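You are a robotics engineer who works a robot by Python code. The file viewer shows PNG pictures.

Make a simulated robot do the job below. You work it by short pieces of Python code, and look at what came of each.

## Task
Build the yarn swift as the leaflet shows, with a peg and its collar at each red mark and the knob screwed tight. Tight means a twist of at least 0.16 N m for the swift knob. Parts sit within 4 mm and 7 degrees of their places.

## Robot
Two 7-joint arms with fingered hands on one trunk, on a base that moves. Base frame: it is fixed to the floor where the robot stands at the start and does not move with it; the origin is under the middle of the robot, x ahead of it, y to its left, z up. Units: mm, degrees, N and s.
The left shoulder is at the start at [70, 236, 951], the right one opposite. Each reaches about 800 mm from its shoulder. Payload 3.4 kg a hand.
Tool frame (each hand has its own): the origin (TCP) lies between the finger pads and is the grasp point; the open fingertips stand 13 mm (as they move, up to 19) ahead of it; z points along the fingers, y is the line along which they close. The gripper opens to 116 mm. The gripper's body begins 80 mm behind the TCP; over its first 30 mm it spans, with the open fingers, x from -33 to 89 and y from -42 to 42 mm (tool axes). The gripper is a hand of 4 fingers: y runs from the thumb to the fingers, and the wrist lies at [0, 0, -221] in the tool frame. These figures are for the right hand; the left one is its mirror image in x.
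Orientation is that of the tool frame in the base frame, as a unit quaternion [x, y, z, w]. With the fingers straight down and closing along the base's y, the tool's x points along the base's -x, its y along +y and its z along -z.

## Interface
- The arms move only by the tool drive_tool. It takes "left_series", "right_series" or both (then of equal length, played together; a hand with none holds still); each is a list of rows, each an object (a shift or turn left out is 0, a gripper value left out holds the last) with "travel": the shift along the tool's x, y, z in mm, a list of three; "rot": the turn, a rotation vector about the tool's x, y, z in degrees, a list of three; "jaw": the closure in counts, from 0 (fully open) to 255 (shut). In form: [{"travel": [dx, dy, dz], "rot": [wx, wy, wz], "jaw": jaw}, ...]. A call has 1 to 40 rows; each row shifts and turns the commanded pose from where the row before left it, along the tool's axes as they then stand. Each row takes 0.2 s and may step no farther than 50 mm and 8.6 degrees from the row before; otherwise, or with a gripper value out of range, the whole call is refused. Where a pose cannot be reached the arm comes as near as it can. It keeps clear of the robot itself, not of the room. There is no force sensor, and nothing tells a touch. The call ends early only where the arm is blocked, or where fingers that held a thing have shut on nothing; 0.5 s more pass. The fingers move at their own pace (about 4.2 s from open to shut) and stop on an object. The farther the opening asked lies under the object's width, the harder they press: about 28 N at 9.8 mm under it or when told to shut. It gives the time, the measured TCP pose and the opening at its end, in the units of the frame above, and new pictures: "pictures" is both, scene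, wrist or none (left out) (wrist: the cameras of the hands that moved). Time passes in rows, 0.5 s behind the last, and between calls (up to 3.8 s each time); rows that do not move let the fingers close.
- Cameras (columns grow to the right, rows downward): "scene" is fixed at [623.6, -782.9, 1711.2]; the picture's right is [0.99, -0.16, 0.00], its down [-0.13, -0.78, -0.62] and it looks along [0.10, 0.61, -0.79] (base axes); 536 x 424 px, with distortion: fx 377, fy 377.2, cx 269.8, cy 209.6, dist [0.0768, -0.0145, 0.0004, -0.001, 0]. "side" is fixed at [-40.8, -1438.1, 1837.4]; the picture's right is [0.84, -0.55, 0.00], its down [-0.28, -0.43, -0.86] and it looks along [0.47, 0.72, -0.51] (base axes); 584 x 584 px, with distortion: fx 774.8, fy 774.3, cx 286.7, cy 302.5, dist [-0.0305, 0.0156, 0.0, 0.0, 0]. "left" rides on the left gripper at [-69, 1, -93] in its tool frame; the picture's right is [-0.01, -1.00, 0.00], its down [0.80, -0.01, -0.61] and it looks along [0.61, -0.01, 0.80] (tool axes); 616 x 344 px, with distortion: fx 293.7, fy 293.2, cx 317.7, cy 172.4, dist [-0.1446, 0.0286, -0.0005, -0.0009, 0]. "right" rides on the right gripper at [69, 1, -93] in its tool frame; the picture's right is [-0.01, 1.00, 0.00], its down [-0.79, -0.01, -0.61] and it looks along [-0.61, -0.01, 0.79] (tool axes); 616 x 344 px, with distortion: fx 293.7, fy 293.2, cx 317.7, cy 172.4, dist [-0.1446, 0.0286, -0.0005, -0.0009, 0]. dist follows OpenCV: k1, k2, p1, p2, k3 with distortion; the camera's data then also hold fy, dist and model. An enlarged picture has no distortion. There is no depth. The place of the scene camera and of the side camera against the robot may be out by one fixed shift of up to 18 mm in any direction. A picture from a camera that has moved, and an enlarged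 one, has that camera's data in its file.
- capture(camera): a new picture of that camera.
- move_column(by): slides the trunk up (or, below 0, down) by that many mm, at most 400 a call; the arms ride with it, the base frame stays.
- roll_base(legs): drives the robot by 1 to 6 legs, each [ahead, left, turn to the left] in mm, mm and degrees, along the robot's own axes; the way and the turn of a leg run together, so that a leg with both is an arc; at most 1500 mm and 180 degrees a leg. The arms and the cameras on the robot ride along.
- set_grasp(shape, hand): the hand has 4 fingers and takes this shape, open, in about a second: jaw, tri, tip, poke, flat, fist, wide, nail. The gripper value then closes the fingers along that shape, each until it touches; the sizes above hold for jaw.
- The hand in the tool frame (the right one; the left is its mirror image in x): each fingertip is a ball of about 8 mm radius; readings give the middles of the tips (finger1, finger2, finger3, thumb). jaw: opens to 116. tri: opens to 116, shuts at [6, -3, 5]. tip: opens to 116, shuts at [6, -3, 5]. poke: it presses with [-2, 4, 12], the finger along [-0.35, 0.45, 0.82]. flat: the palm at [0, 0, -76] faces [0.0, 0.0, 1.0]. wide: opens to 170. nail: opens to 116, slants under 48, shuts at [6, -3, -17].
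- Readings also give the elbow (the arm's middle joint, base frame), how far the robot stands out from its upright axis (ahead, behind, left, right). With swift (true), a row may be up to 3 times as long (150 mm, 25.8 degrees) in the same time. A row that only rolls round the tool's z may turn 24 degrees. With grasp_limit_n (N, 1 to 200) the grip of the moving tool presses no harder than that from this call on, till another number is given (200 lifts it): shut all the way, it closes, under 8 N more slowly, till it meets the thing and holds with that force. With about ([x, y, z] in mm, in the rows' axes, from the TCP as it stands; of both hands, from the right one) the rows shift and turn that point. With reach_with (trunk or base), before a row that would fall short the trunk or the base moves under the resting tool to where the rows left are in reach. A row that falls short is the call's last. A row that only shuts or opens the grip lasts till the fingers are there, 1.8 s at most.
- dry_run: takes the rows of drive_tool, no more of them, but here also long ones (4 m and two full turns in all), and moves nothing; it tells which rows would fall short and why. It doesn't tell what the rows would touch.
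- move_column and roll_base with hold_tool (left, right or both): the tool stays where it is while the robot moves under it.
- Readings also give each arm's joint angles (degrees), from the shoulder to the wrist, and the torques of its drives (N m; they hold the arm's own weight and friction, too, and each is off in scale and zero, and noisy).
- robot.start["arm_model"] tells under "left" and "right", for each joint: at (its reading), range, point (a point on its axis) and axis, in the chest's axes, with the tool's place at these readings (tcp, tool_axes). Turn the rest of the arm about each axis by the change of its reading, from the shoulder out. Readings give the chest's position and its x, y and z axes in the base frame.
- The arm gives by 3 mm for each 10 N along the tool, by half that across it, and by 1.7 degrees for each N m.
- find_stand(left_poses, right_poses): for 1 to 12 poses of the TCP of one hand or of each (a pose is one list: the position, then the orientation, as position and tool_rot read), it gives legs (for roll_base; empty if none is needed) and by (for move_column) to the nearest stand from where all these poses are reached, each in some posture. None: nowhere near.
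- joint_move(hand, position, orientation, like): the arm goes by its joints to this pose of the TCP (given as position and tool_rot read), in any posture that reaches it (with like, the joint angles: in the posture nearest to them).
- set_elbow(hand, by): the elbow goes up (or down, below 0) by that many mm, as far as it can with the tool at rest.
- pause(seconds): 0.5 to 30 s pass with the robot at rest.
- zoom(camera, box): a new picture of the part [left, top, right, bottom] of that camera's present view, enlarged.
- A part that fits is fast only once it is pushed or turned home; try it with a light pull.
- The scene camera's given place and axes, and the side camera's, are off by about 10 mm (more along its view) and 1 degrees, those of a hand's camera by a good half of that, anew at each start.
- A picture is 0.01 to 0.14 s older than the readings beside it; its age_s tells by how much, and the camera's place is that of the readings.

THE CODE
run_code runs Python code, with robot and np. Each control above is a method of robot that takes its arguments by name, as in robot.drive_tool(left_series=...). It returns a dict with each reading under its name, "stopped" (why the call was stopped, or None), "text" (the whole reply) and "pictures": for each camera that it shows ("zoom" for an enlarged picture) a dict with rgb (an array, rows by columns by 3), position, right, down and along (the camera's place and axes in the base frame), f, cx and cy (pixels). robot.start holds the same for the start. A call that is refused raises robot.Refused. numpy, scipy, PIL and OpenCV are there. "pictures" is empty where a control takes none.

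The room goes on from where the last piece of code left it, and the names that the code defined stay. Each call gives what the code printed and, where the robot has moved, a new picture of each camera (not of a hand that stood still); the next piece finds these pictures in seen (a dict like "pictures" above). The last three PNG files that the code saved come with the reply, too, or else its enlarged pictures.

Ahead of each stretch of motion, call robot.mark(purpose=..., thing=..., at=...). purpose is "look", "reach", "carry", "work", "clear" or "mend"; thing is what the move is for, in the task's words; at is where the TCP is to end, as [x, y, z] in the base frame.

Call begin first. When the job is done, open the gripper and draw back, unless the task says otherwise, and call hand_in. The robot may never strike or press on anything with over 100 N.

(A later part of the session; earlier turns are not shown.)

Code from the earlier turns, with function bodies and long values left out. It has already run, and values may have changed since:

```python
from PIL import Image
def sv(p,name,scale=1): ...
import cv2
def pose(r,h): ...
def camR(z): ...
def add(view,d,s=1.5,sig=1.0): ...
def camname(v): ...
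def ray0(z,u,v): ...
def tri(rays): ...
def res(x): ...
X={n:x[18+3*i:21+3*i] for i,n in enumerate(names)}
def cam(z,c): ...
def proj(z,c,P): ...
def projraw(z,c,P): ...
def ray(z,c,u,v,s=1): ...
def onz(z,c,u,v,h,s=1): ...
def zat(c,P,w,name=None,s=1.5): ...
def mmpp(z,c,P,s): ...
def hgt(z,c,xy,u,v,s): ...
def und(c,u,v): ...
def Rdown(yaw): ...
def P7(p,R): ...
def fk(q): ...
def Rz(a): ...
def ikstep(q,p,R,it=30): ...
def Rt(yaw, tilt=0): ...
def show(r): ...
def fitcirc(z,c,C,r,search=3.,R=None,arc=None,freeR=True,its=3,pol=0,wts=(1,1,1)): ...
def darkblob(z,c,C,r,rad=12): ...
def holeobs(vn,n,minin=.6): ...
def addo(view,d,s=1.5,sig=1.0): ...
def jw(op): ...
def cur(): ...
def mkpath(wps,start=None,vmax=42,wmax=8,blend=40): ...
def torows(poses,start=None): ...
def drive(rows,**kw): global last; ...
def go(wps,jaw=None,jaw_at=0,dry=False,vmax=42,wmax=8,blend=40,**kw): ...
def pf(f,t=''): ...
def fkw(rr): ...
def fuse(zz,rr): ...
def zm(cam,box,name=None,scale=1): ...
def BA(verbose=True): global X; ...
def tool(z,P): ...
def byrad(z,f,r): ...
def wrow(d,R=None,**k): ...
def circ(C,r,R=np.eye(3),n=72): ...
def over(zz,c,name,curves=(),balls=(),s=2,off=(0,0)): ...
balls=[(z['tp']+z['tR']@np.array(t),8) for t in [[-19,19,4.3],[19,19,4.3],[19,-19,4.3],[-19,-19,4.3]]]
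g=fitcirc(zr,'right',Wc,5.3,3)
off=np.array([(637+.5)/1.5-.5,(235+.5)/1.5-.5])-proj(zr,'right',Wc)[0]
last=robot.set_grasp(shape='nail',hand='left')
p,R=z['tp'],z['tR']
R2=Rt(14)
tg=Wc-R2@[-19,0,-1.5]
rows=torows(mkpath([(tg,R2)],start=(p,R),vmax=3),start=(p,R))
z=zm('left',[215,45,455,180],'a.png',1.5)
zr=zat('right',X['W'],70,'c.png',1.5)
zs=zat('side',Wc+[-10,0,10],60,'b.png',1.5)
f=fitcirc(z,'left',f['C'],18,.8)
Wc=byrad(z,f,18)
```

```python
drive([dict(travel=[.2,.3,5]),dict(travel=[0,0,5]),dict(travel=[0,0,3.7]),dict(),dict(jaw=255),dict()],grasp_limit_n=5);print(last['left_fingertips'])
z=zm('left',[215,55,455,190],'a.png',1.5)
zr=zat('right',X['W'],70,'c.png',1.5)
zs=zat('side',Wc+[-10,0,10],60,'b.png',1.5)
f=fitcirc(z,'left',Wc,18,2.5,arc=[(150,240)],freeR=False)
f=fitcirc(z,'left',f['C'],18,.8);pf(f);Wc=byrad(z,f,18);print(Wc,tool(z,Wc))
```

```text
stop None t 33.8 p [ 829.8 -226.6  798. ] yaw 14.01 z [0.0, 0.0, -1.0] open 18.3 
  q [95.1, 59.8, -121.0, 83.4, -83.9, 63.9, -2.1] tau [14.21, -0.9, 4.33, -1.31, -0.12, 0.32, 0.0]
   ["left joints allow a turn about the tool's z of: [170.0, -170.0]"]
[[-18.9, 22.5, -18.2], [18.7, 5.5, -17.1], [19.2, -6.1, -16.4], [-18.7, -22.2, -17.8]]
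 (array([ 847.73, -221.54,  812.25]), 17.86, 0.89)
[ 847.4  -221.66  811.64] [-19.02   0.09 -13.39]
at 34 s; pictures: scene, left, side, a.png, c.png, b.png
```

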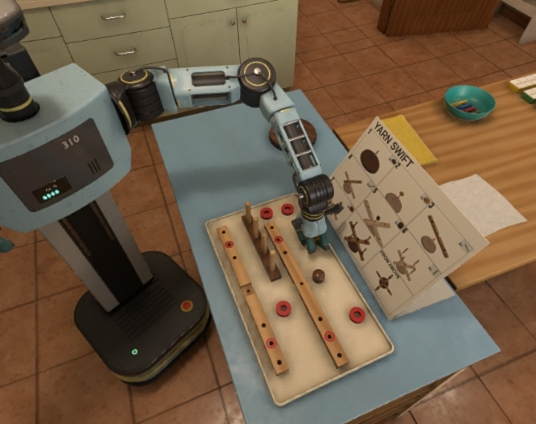

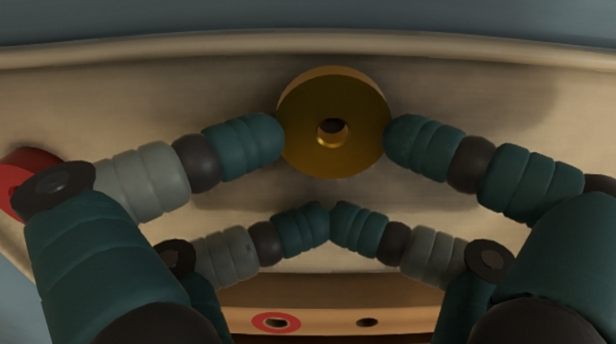

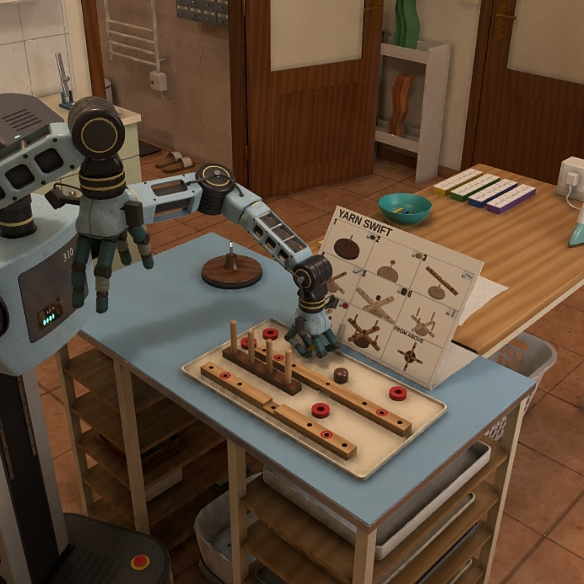

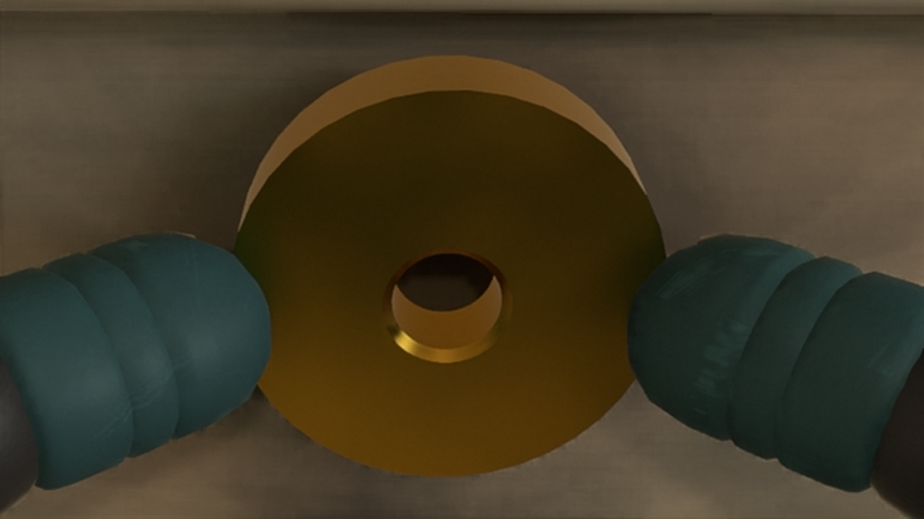

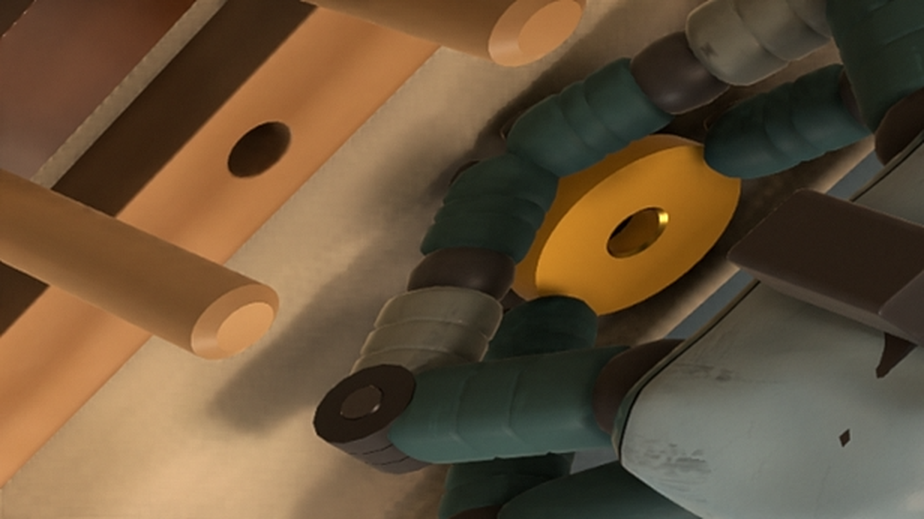

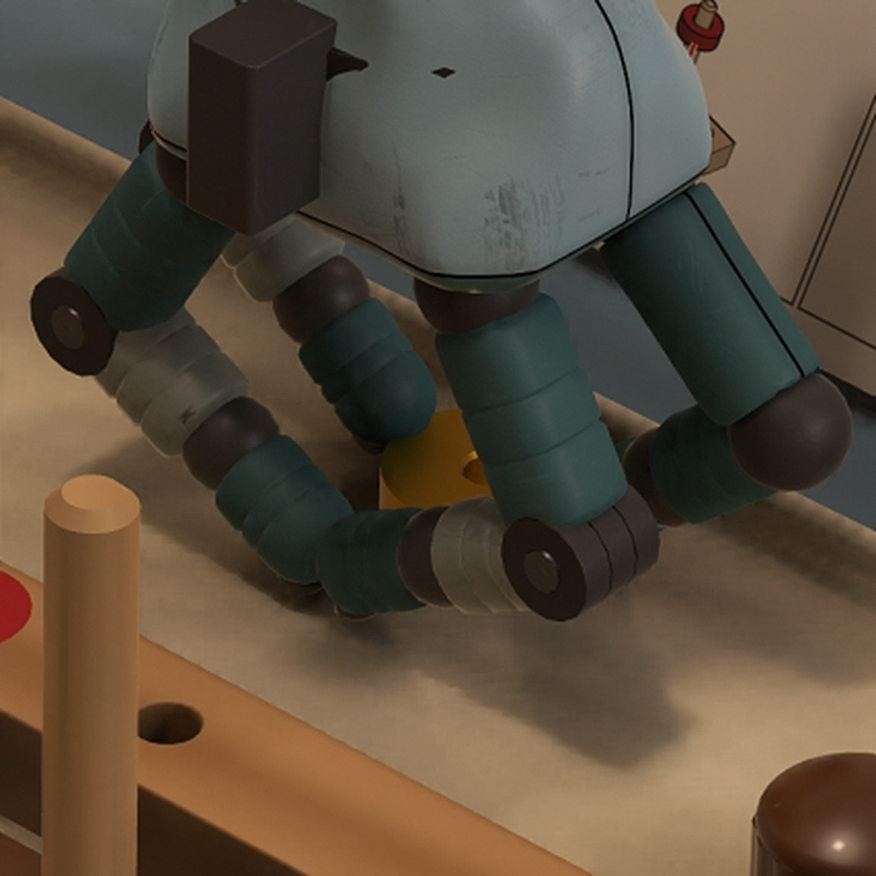

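```python
robot.mark(purpose='carry',thing='washer',at=[855.,213.,855.])
drive([dict(travel=[0,0,-8])]*2);print(last['left_fingertips'])
z=zm('left',[215,45,455,180],'a.png',1.5)
zr=zat('right',X['W'],70,'c.png',1.5)
zs=zat('side',Wc+[-10,0,10],60,'b.png',1.5)
```

```text
stop stopped in row 2 (left hand): the held thing left the tool; the commanded pose is now the measured one t 35.0 p [ 829.8 -226.   813.8] yaw 14.01 z [-0.002, -0.0002, -1.0] open 5.1 
  q [97.0, 60.8, -120.3, 84.8, -84.0, 66.2, -1.7] tau [14.88, -0.82, 5.19, -1.29, -0.18, 0.25, -0.01]
   ["left joints allow a turn about the tool's z of: [170.0, -170.0]", 'stopped in row 2 (left hand): the held thing left the tool; the commanded pose is now the measured one']
[[-18.5, 12.9, -17.2], [19.4, 7.5, -16.2], [19.1, -5.6, -16.1], [-18.0, -13.6, -17.0]]
at 35 s; pictures: scene, left, side, a.png, c.png, b.png
```

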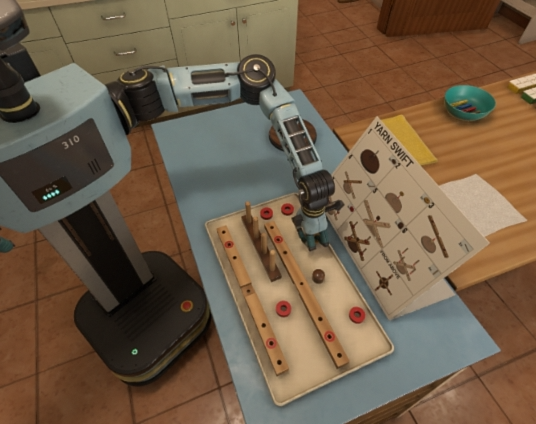

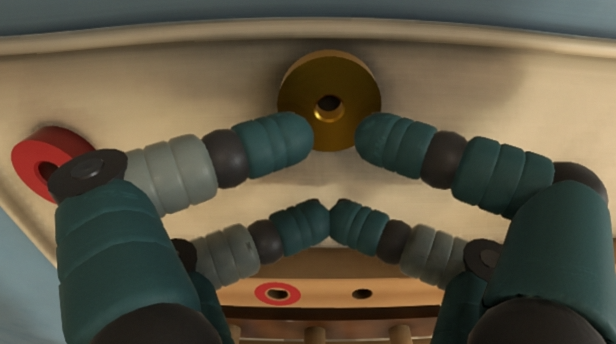

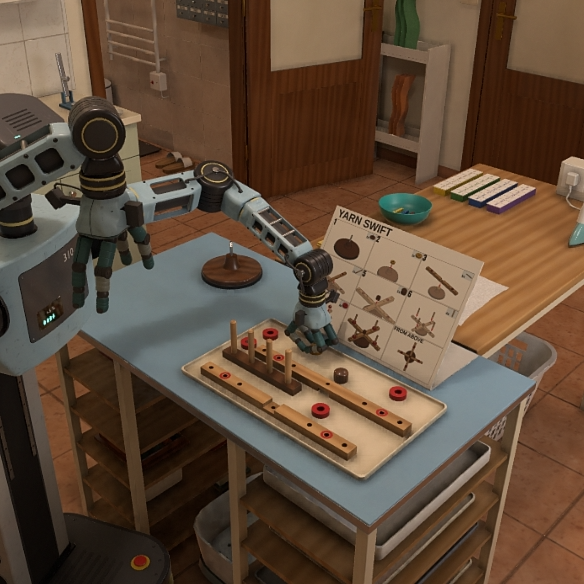

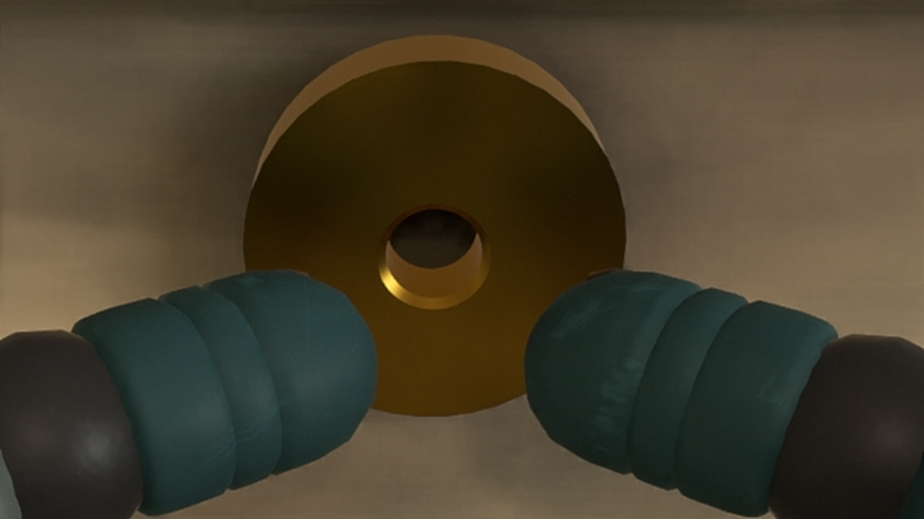

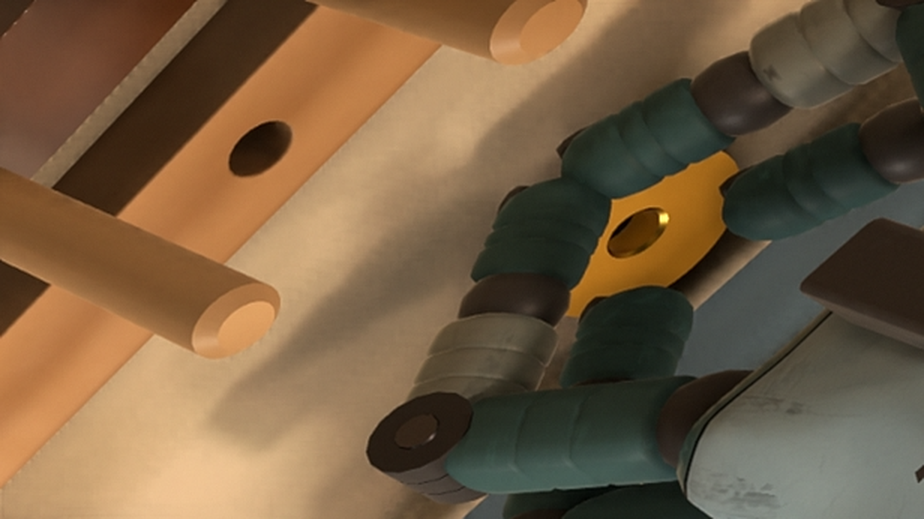

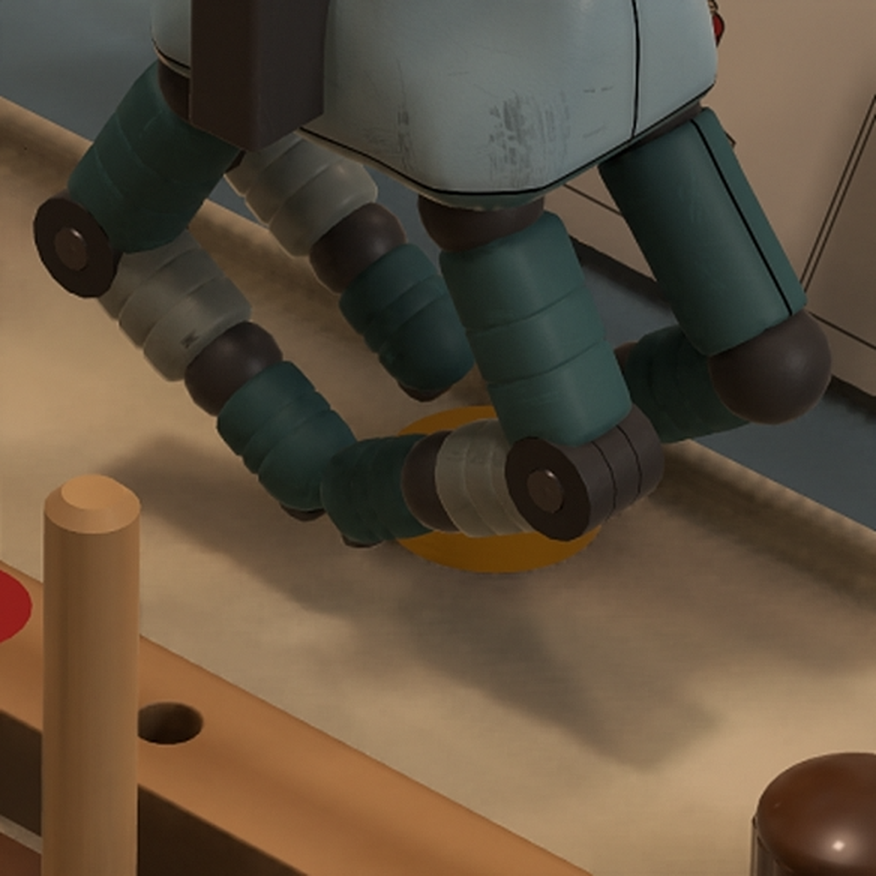

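```python
def wash(z,W0,s=2.5):
    f=fitcirc(z,'left',W0,18,s,arc=[(150,240)],freeR=False)
    f=fitcirc(z,'left',f['C'],18,.8);pf(f);W=byrad(z,f,18);print(W,'tool',tool(z,W));return W
Wc=wash(z,Wc);t=tool(z,Wc);d=t-[-19,0,-17];print(d)
robot.mark(purpose='mend',thing='washer',at=[830.,-226.,795.])
drive([dict(jaw=jw(47)),dict(travel=[float(d[0]),float(d[1]),float(d[2]*.3)])]+[dict(travel=[0,0,float(d[2]*k)]) for k in (.3,.25,.15)],grasp_limit_n=12);print(last['left_fingertips'])
z=zm('left',[215,55,455,190],'a.png',1.5)
zs=zat('side',Wc+[-10,0,10],60,'b.png',1.5)
Wc=wash(z,Wc)
```

```text
(array([ 848.07, -220.99,  811.64]), 18.14, 0.84)
[ 848.4  -220.87  812.38] tool [-19.6    0.69   2.25]
[-0.6   0.69 19.25]
stop None t 36.7 p [ 830.3 -224.7  800. ] yaw 14.14 z [0.0005, -0.004, -1.0] open 45.8 
  q [94.8, 60.2, -120.3, 83.5, -84.2, 64.0, -2.2] tau [6.82, -1.32, 1.6, -0.19, 0.3, 0.48, 0.02]
   ["left joints allow a turn about the tool's z of: [170.0, -170.0]"]
[[-18.2, 28.4, -13.6], [18.6, 27.9, -14.7], [19.8, -27.4, -12.9], [-18.3, -28.1, -14.2]]
 (array([ 848.6 , -221.09,  812.38]), 17.84, 1.0)
[ 848.24 -221.24  811.7 ] tool [-18.64  -0.53 -11.99]
at 37 s; pictures: scene, left, side, a.png, b.png
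```

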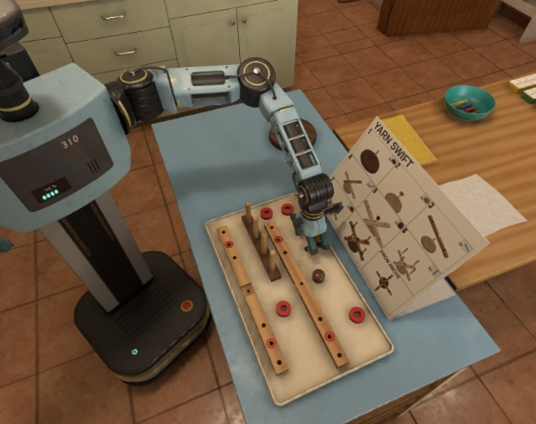

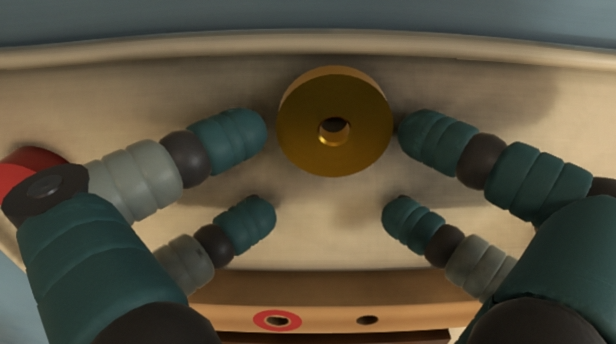

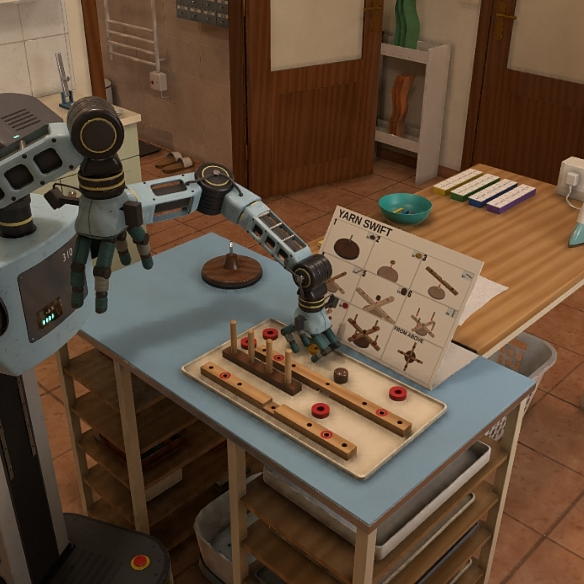

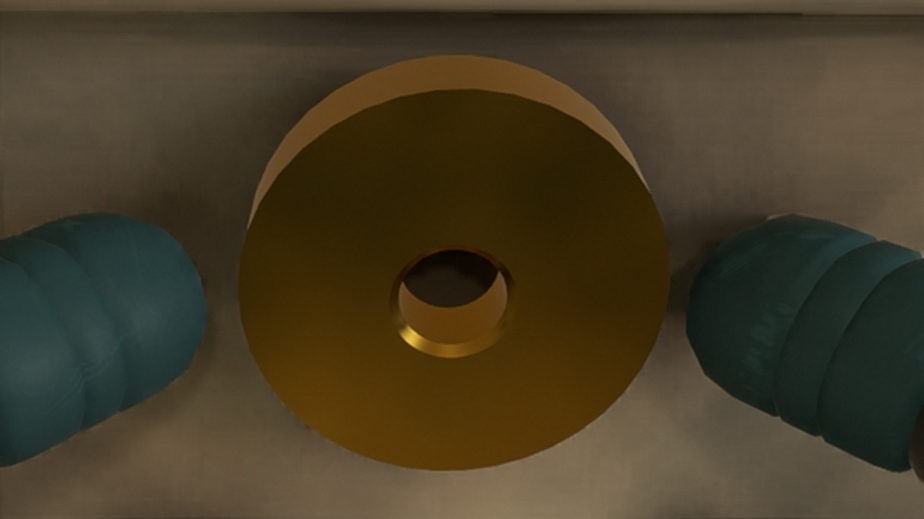

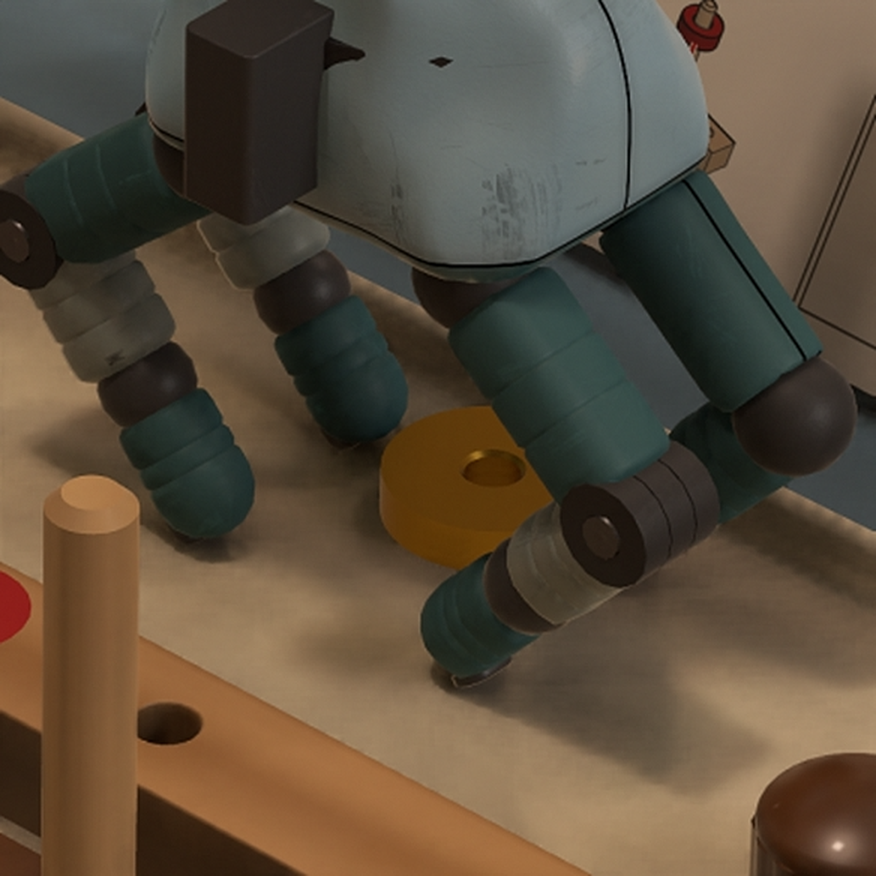

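```python
drive([dict(jaw=255)],grasp_limit_n=8);print(last['left_fingertips'])
z=zm('left',[215,55,455,190],'a.png',1.5)
zs=zat('side',Wc+[-10,0,10],60,'b.png',1.5)
zr=zat('right',X['W'],70,'c.png',1.5)
Wc=wash(z,Wc)
```

```text
stop None t 39.2 p [ 831.5 -225.   795.4] yaw 13.89 z [0.0, 0.0, -1.0] open 20.2 
  q [94.5, 59.9, -120.5, 83.4, -84.3, 63.7, -2.0] tau [13.04, -0.39, 3.77, -1.3, -0.07, 0.48, 0.01]
   ["left joints allow a turn about the tool's z of: [170.0, -170.0]"]
[[-18.8, 21.2, -17.9], [18.0, 5.6, -19.1], [19.1, -6.2, -19.1], [-17.2, -23.6, -18.0]]
 (array([ 849.37, -221.08,  811.7 ]), 17.99, 0.97)
[ 849.34 -221.1   811.64] tool [-19.11  -0.58 -15.85]
at 39 s; pictures: scene, left, side, a.png, b.png, c.png
```

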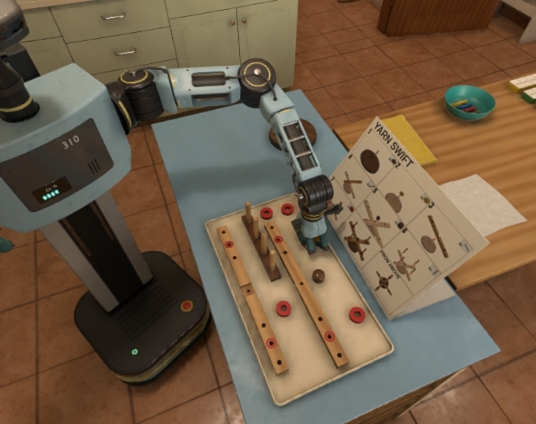

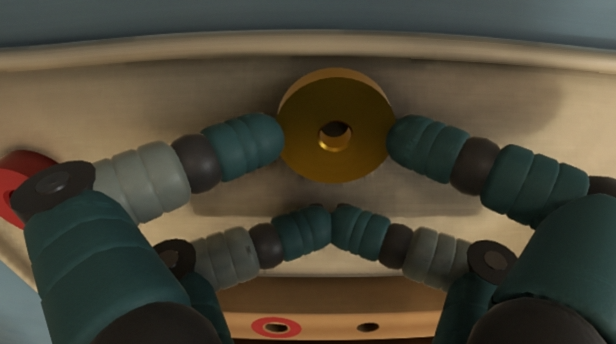

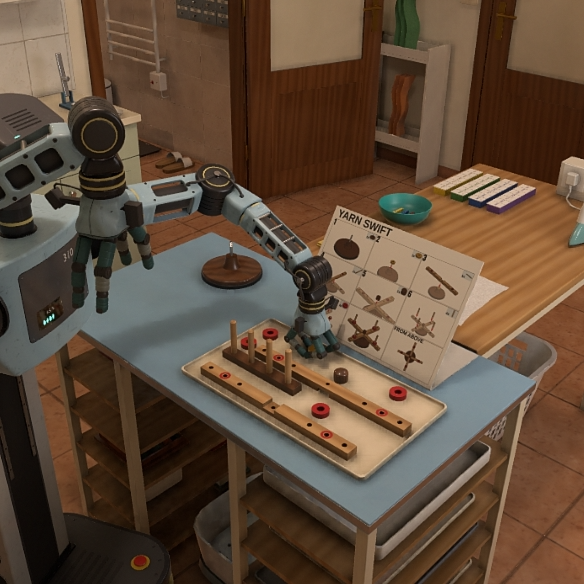

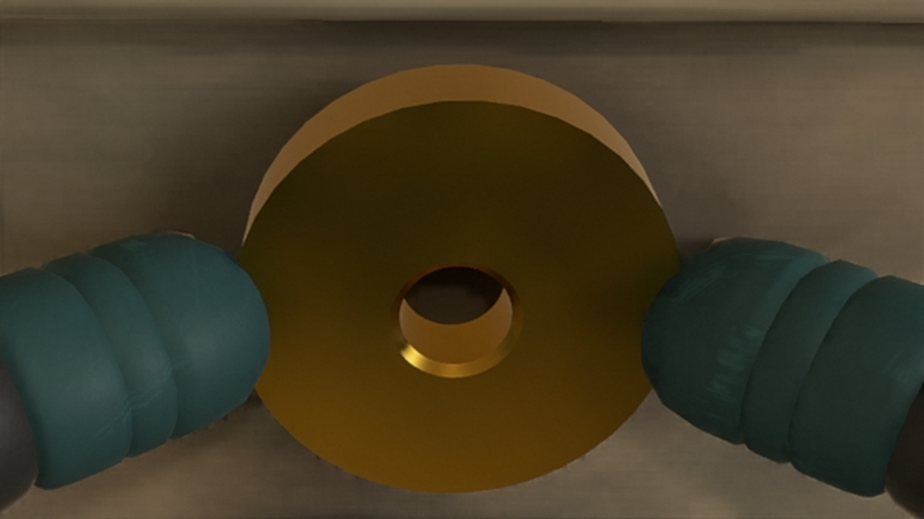

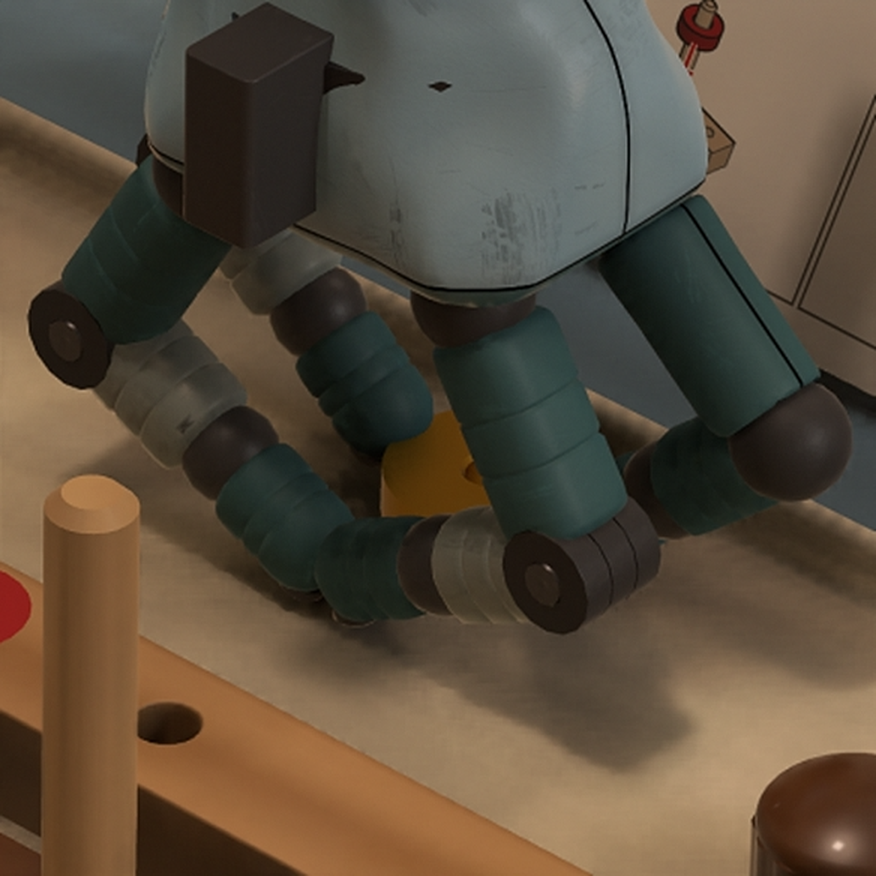

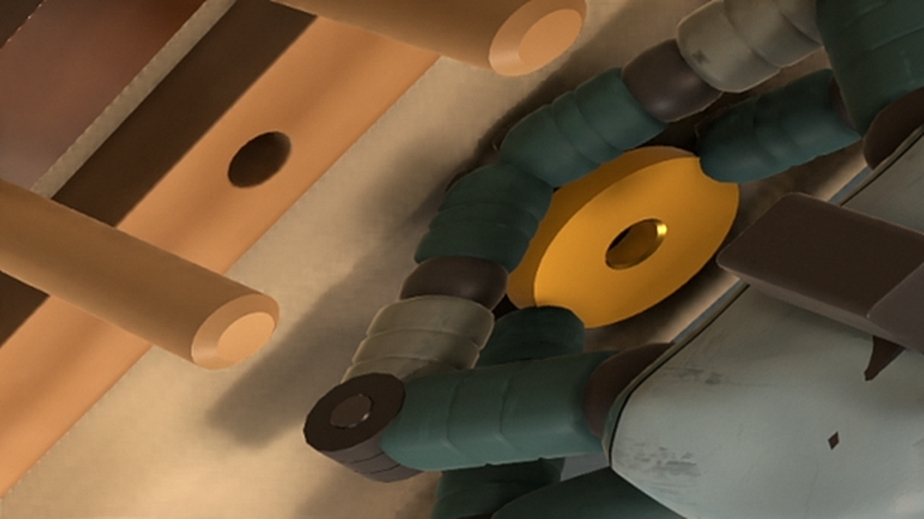

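```python
drive([dict(travel=[0,0,1.0],jaw=255),dict(),dict()],grasp_limit_n=16);print(last['left_fingertips'])
z=zm('left',[215,55,455,190],'a.png',1.5)
zs=zat('side',Wc+[-10,0,10],60,'b.png',1.5)
zr=zat('right',X['W'],70,'c.png',1.5)
Wc=wash(z,Wc)
```

```text
stop None t 40.2 p [ 828.8 -224.5  798.7] yaw 14.01 z [0.0064, -0.0032, -1.0] open 17.8 
  q [94.7, 60.1, -120.5, 83.6, -84.6, 63.8, -1.8] tau [7.98, -0.58, 1.6, -0.75, 0.05, 0.31, 0.09]
   ["left joints allow a turn about the tool's z of: [170.0, -170.0]"]
[[-18.3, 19.6, -20.0], [18.9, 5.5, -19.3], [19.1, -6.2, -19.1], [-17.8, -20.8, -18.7]]
 (array([ 847.14, -219.86,  811.64]), 17.96, 0.89)
[ 847.05 -219.89  811.48] tool [-19.26  -0.96 -12.75]
at 40 s; pictures: scene, left, side, a.png, b.png, c.png
```

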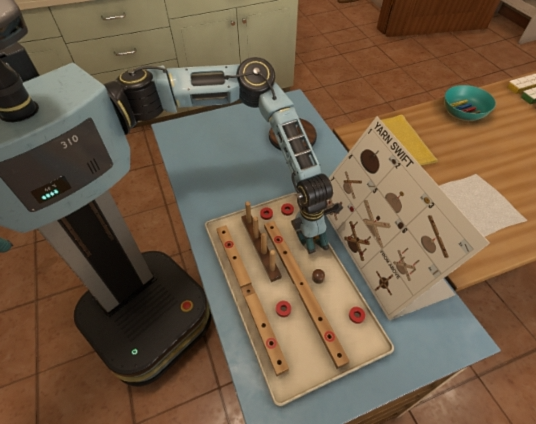

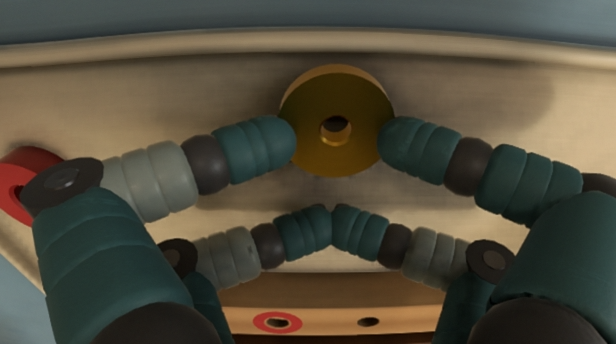

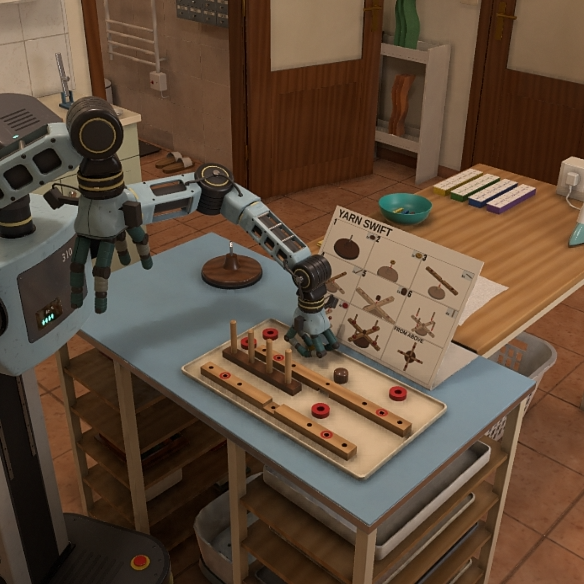

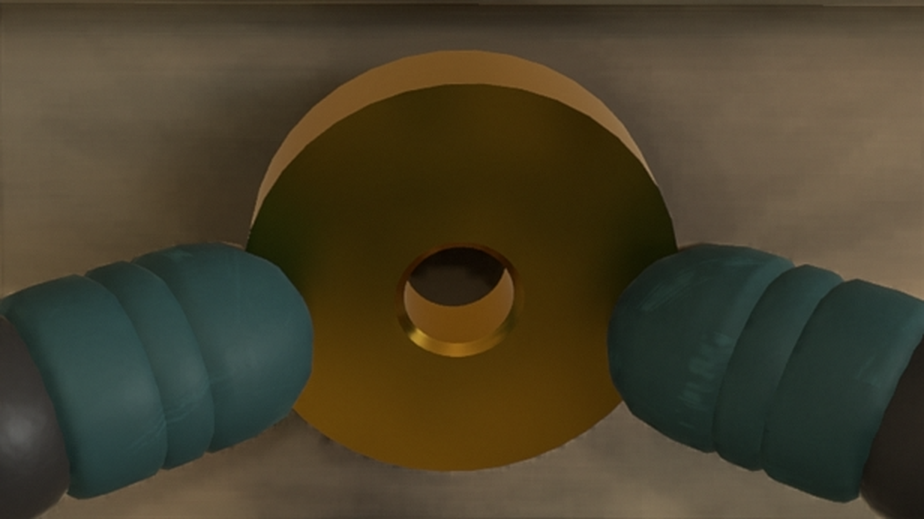

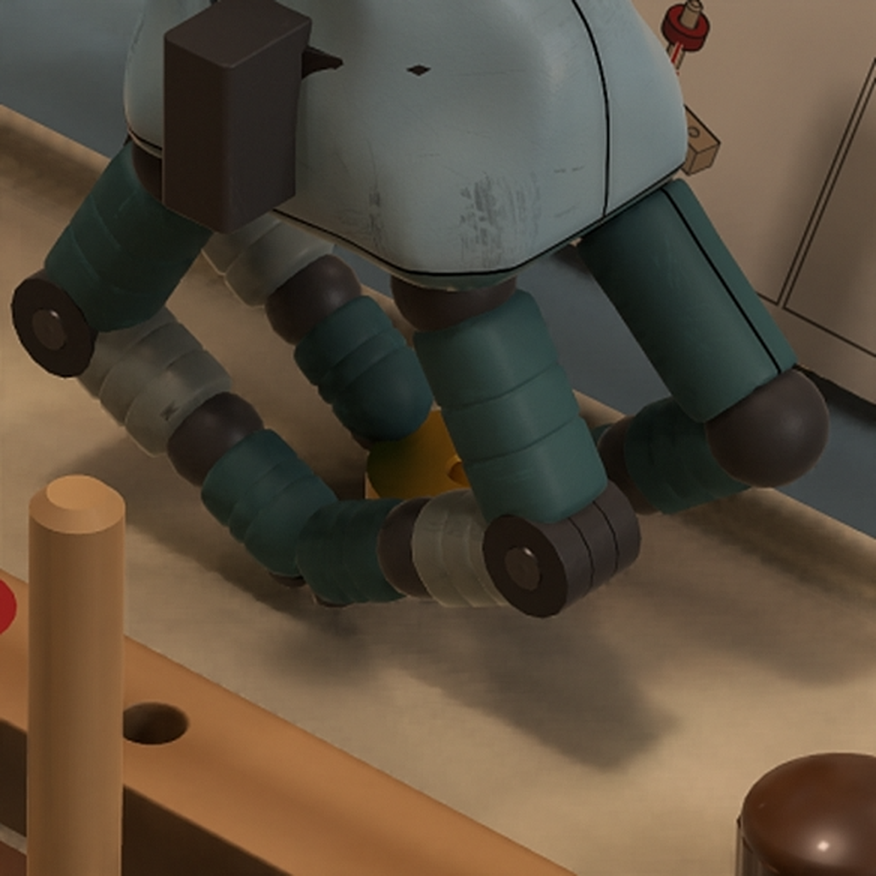

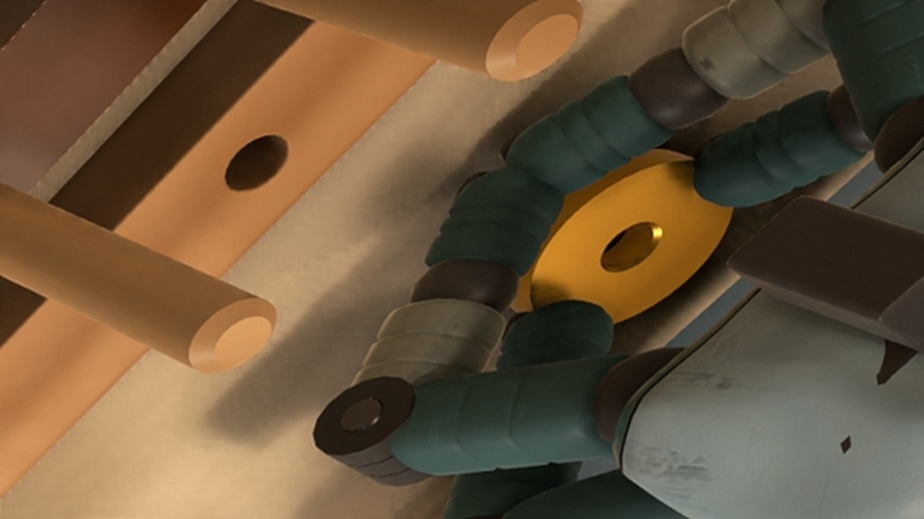

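```python
zold=z
z=zm('left',[215,55,455,190],'a.png',1.5)
print(np.abs(z['rgb'].astype(float)-zold['rgb']).mean())
Wc=wash(z,Wc)
def onplane(zz,c,u,v,s,P,n):
    o,d=ray(zz,c,u,v,s);return o+d*((P-o)@n)/(d@n)
P=z['tp']+z['tR']@[19,0,0];n=z['tR'][:,0]
for nm,uv in dict(pip=(68,318),dip=(212,435),tip=(283,535),mcp=(165,180),mcp2=(455,285),pip2=(575,548),dip2=(405,540)).items(): print(nm,tool(z,onplane(zs,'side',*uv,1.5,P,n)))
zc=zat('scene',Wc+[-10,0,10],50,'b.png',2)
z2=zm('left',[260,185,400,265],'c.png',1.5)
```

```text
4.672991266921903
 (array([ 847.04, -219.86,  811.48]), 18.0, 0.89)
[ 847.03 -219.86  811.46] tool [-19.24  -0.93 -12.74]
pip [ 19.    50.57 -37.79]
dip [ 19.    19.51 -29.47]
tip [ 19.     4.26 -17.37]
mcp [ 19.    29.86 -73.01]
mcp2 [ 19.   -30.33 -80.03]
pip2 [ 19.   -55.69 -42.87]
dip2 [ 19.   -21.19 -28.27]
at 40 s; pictures: a.png, b.png, c.png
```

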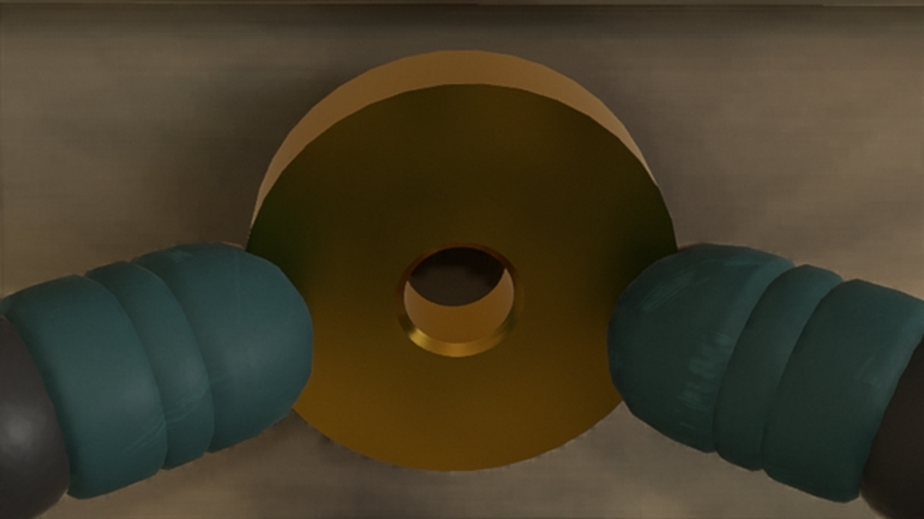

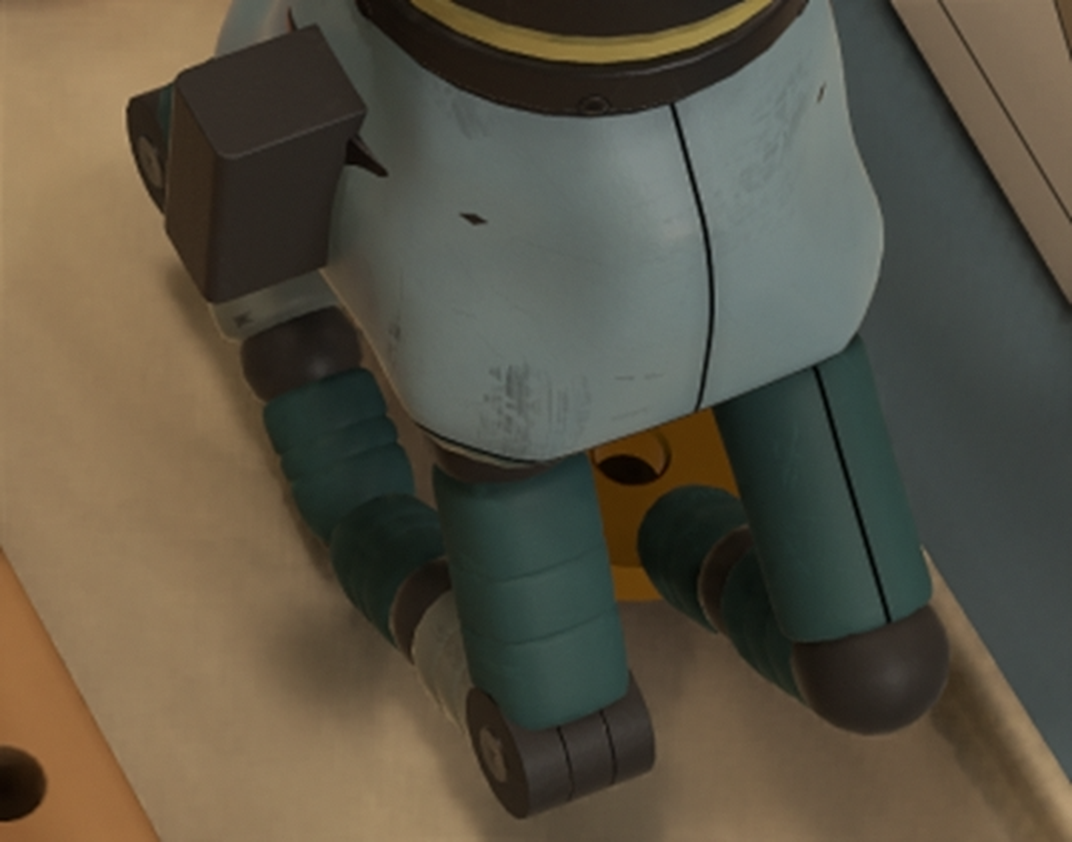

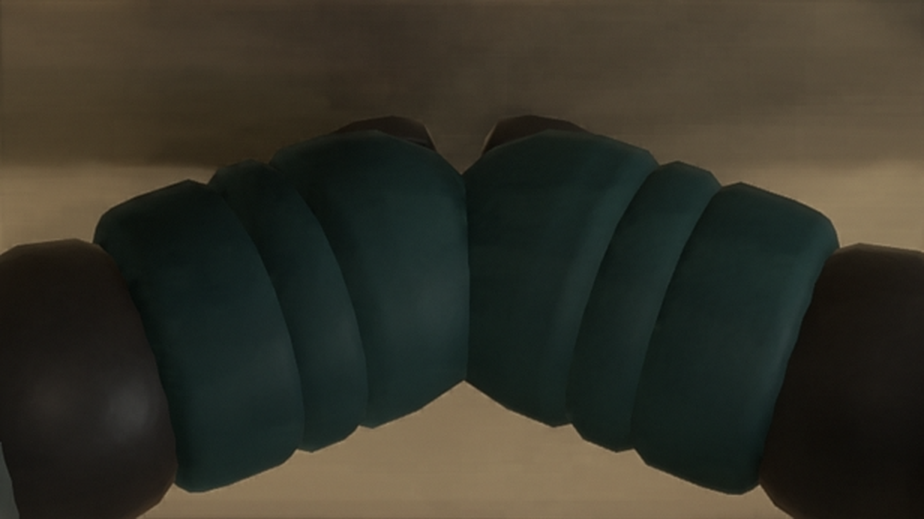

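```python
robot.mark(purpose='carry',thing='washer',at=[855.,213.,855.])
drive([dict(travel=[0,0,-d]) for d in (3,4,6)]);print(last['left_fingertips'])
z=zm('left',[215,55,455,190],'a.png',1.5)
zs=zat('side',Wc+[-10,0,10],60,'b.png',1.5)
zr=zat('right',X['W'],70,'c.png',1.5)
Wc2=wash(z,Wc,4)
```

```text
stop None t 41.4 p [ 829.7 -224.7  808.2] yaw 13.89 z [-0.0022, 0.0017, -1.0] open 16.1 
  q [95.8, 60.9, -120.0, 84.6, -84.4, 65.4, -1.8] tau [14.62, -0.86, 5.04, -1.38, -0.17, 0.21, 0.04]
   ["left joints allow a turn about the tool's z of: [170.0, -170.0]"]
[[-18.8, 18.4, -19.0], [19.2, 4.9, -18.8], [18.0, -4.9, -17.9], [-17.8, -19.8, -19.5]]
 (array([ 845.26, -213.59,  811.46]), 18.01, 0.58)
[ 845.3  -213.58  811.53] tool [-17.74   6.46  -3.92]
at 41 s; pictures: scene, left, side, a.png, b.png, c.png
```

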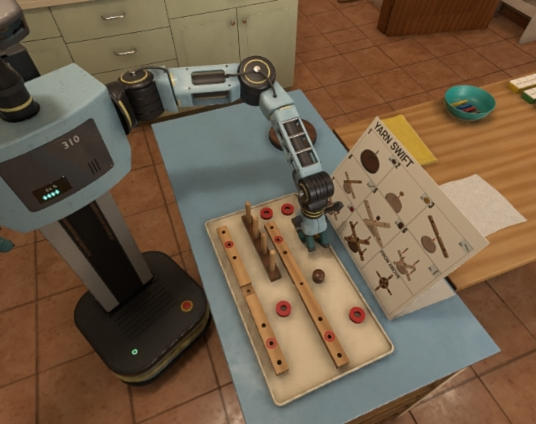

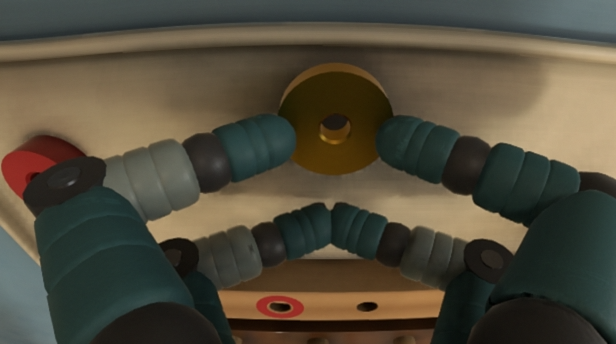

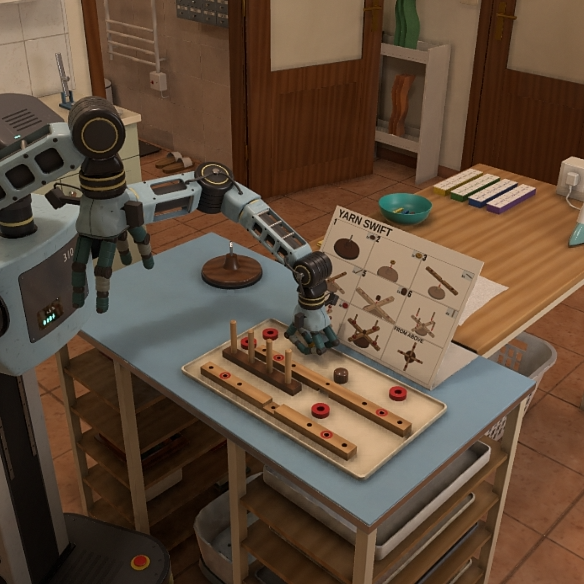

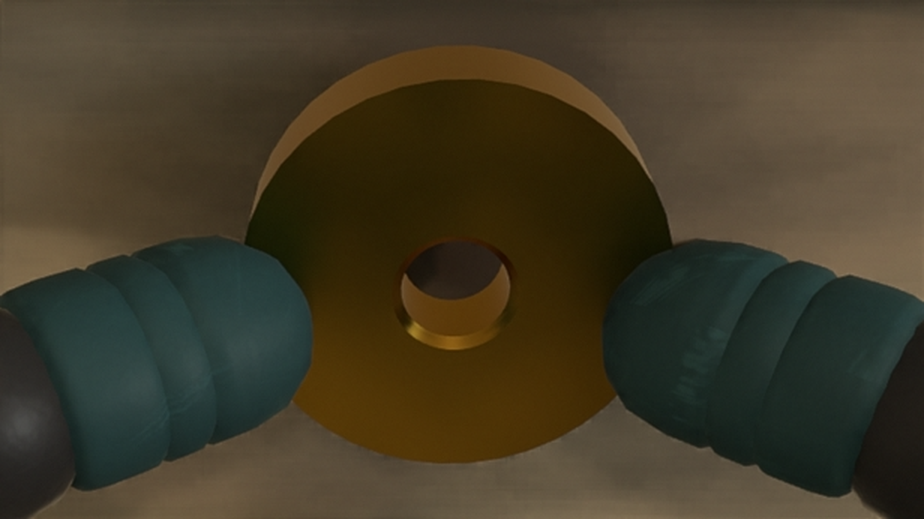

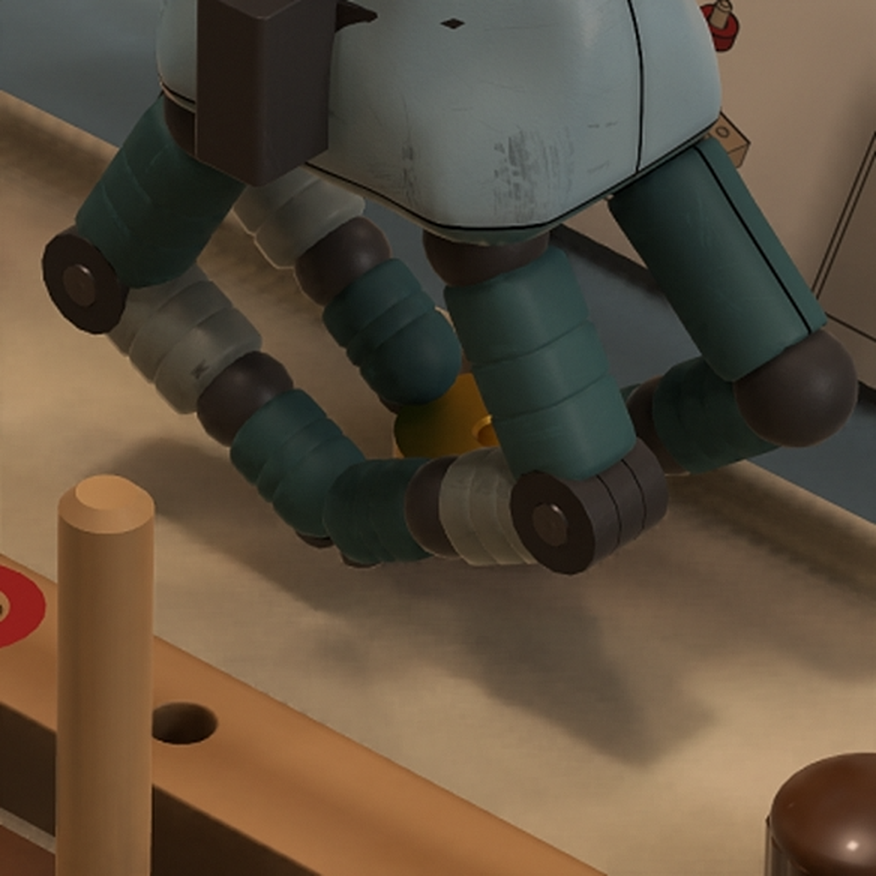

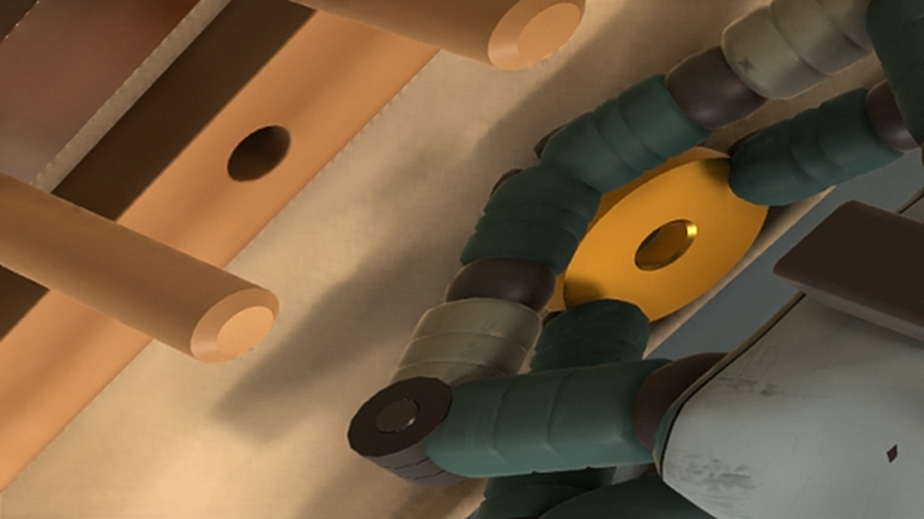

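```python
def inhand(z,t,r,s=1.2,arc=None):
    C=z['tp']+z['tR']@np.array(t,float)
    f=fitcirc(z,'left',C,r,s,R=z['tR'],arc=arc);f=fitcirc(z,'left',f['C'],f['r'],.6,R=z['tR'],arc=arc)
    return tool(z,byrad(z,f,r)),f
ARC=[(-55,55),(110,250)]
t1,f=inhand(z,[-19.3,-.7,-12],18,arc=ARC);print(t1,f['inl'])
last=robot.pause(seconds=1.0);print(last['left_fingertips'],last['left_opening'],last['time_s'])
z=zm('left',[215,55,455,190],'a.png',1.5)
t2,f=inhand(z,t1,18,arc=ARC);print(t2,f['inl'])
```

```text
[-19.27  -0.74 -11.67] 1.0
[[-18.8, 18.4, -19.0], [19.2, 4.9, -18.8], [18.0, -4.9, -17.9], [-17.8, -19.8, -19.5]] 16.1 42.4
[-19.27  -0.74 -11.67] 1.0
at 42 s; pictures: scene, side, a.png
```

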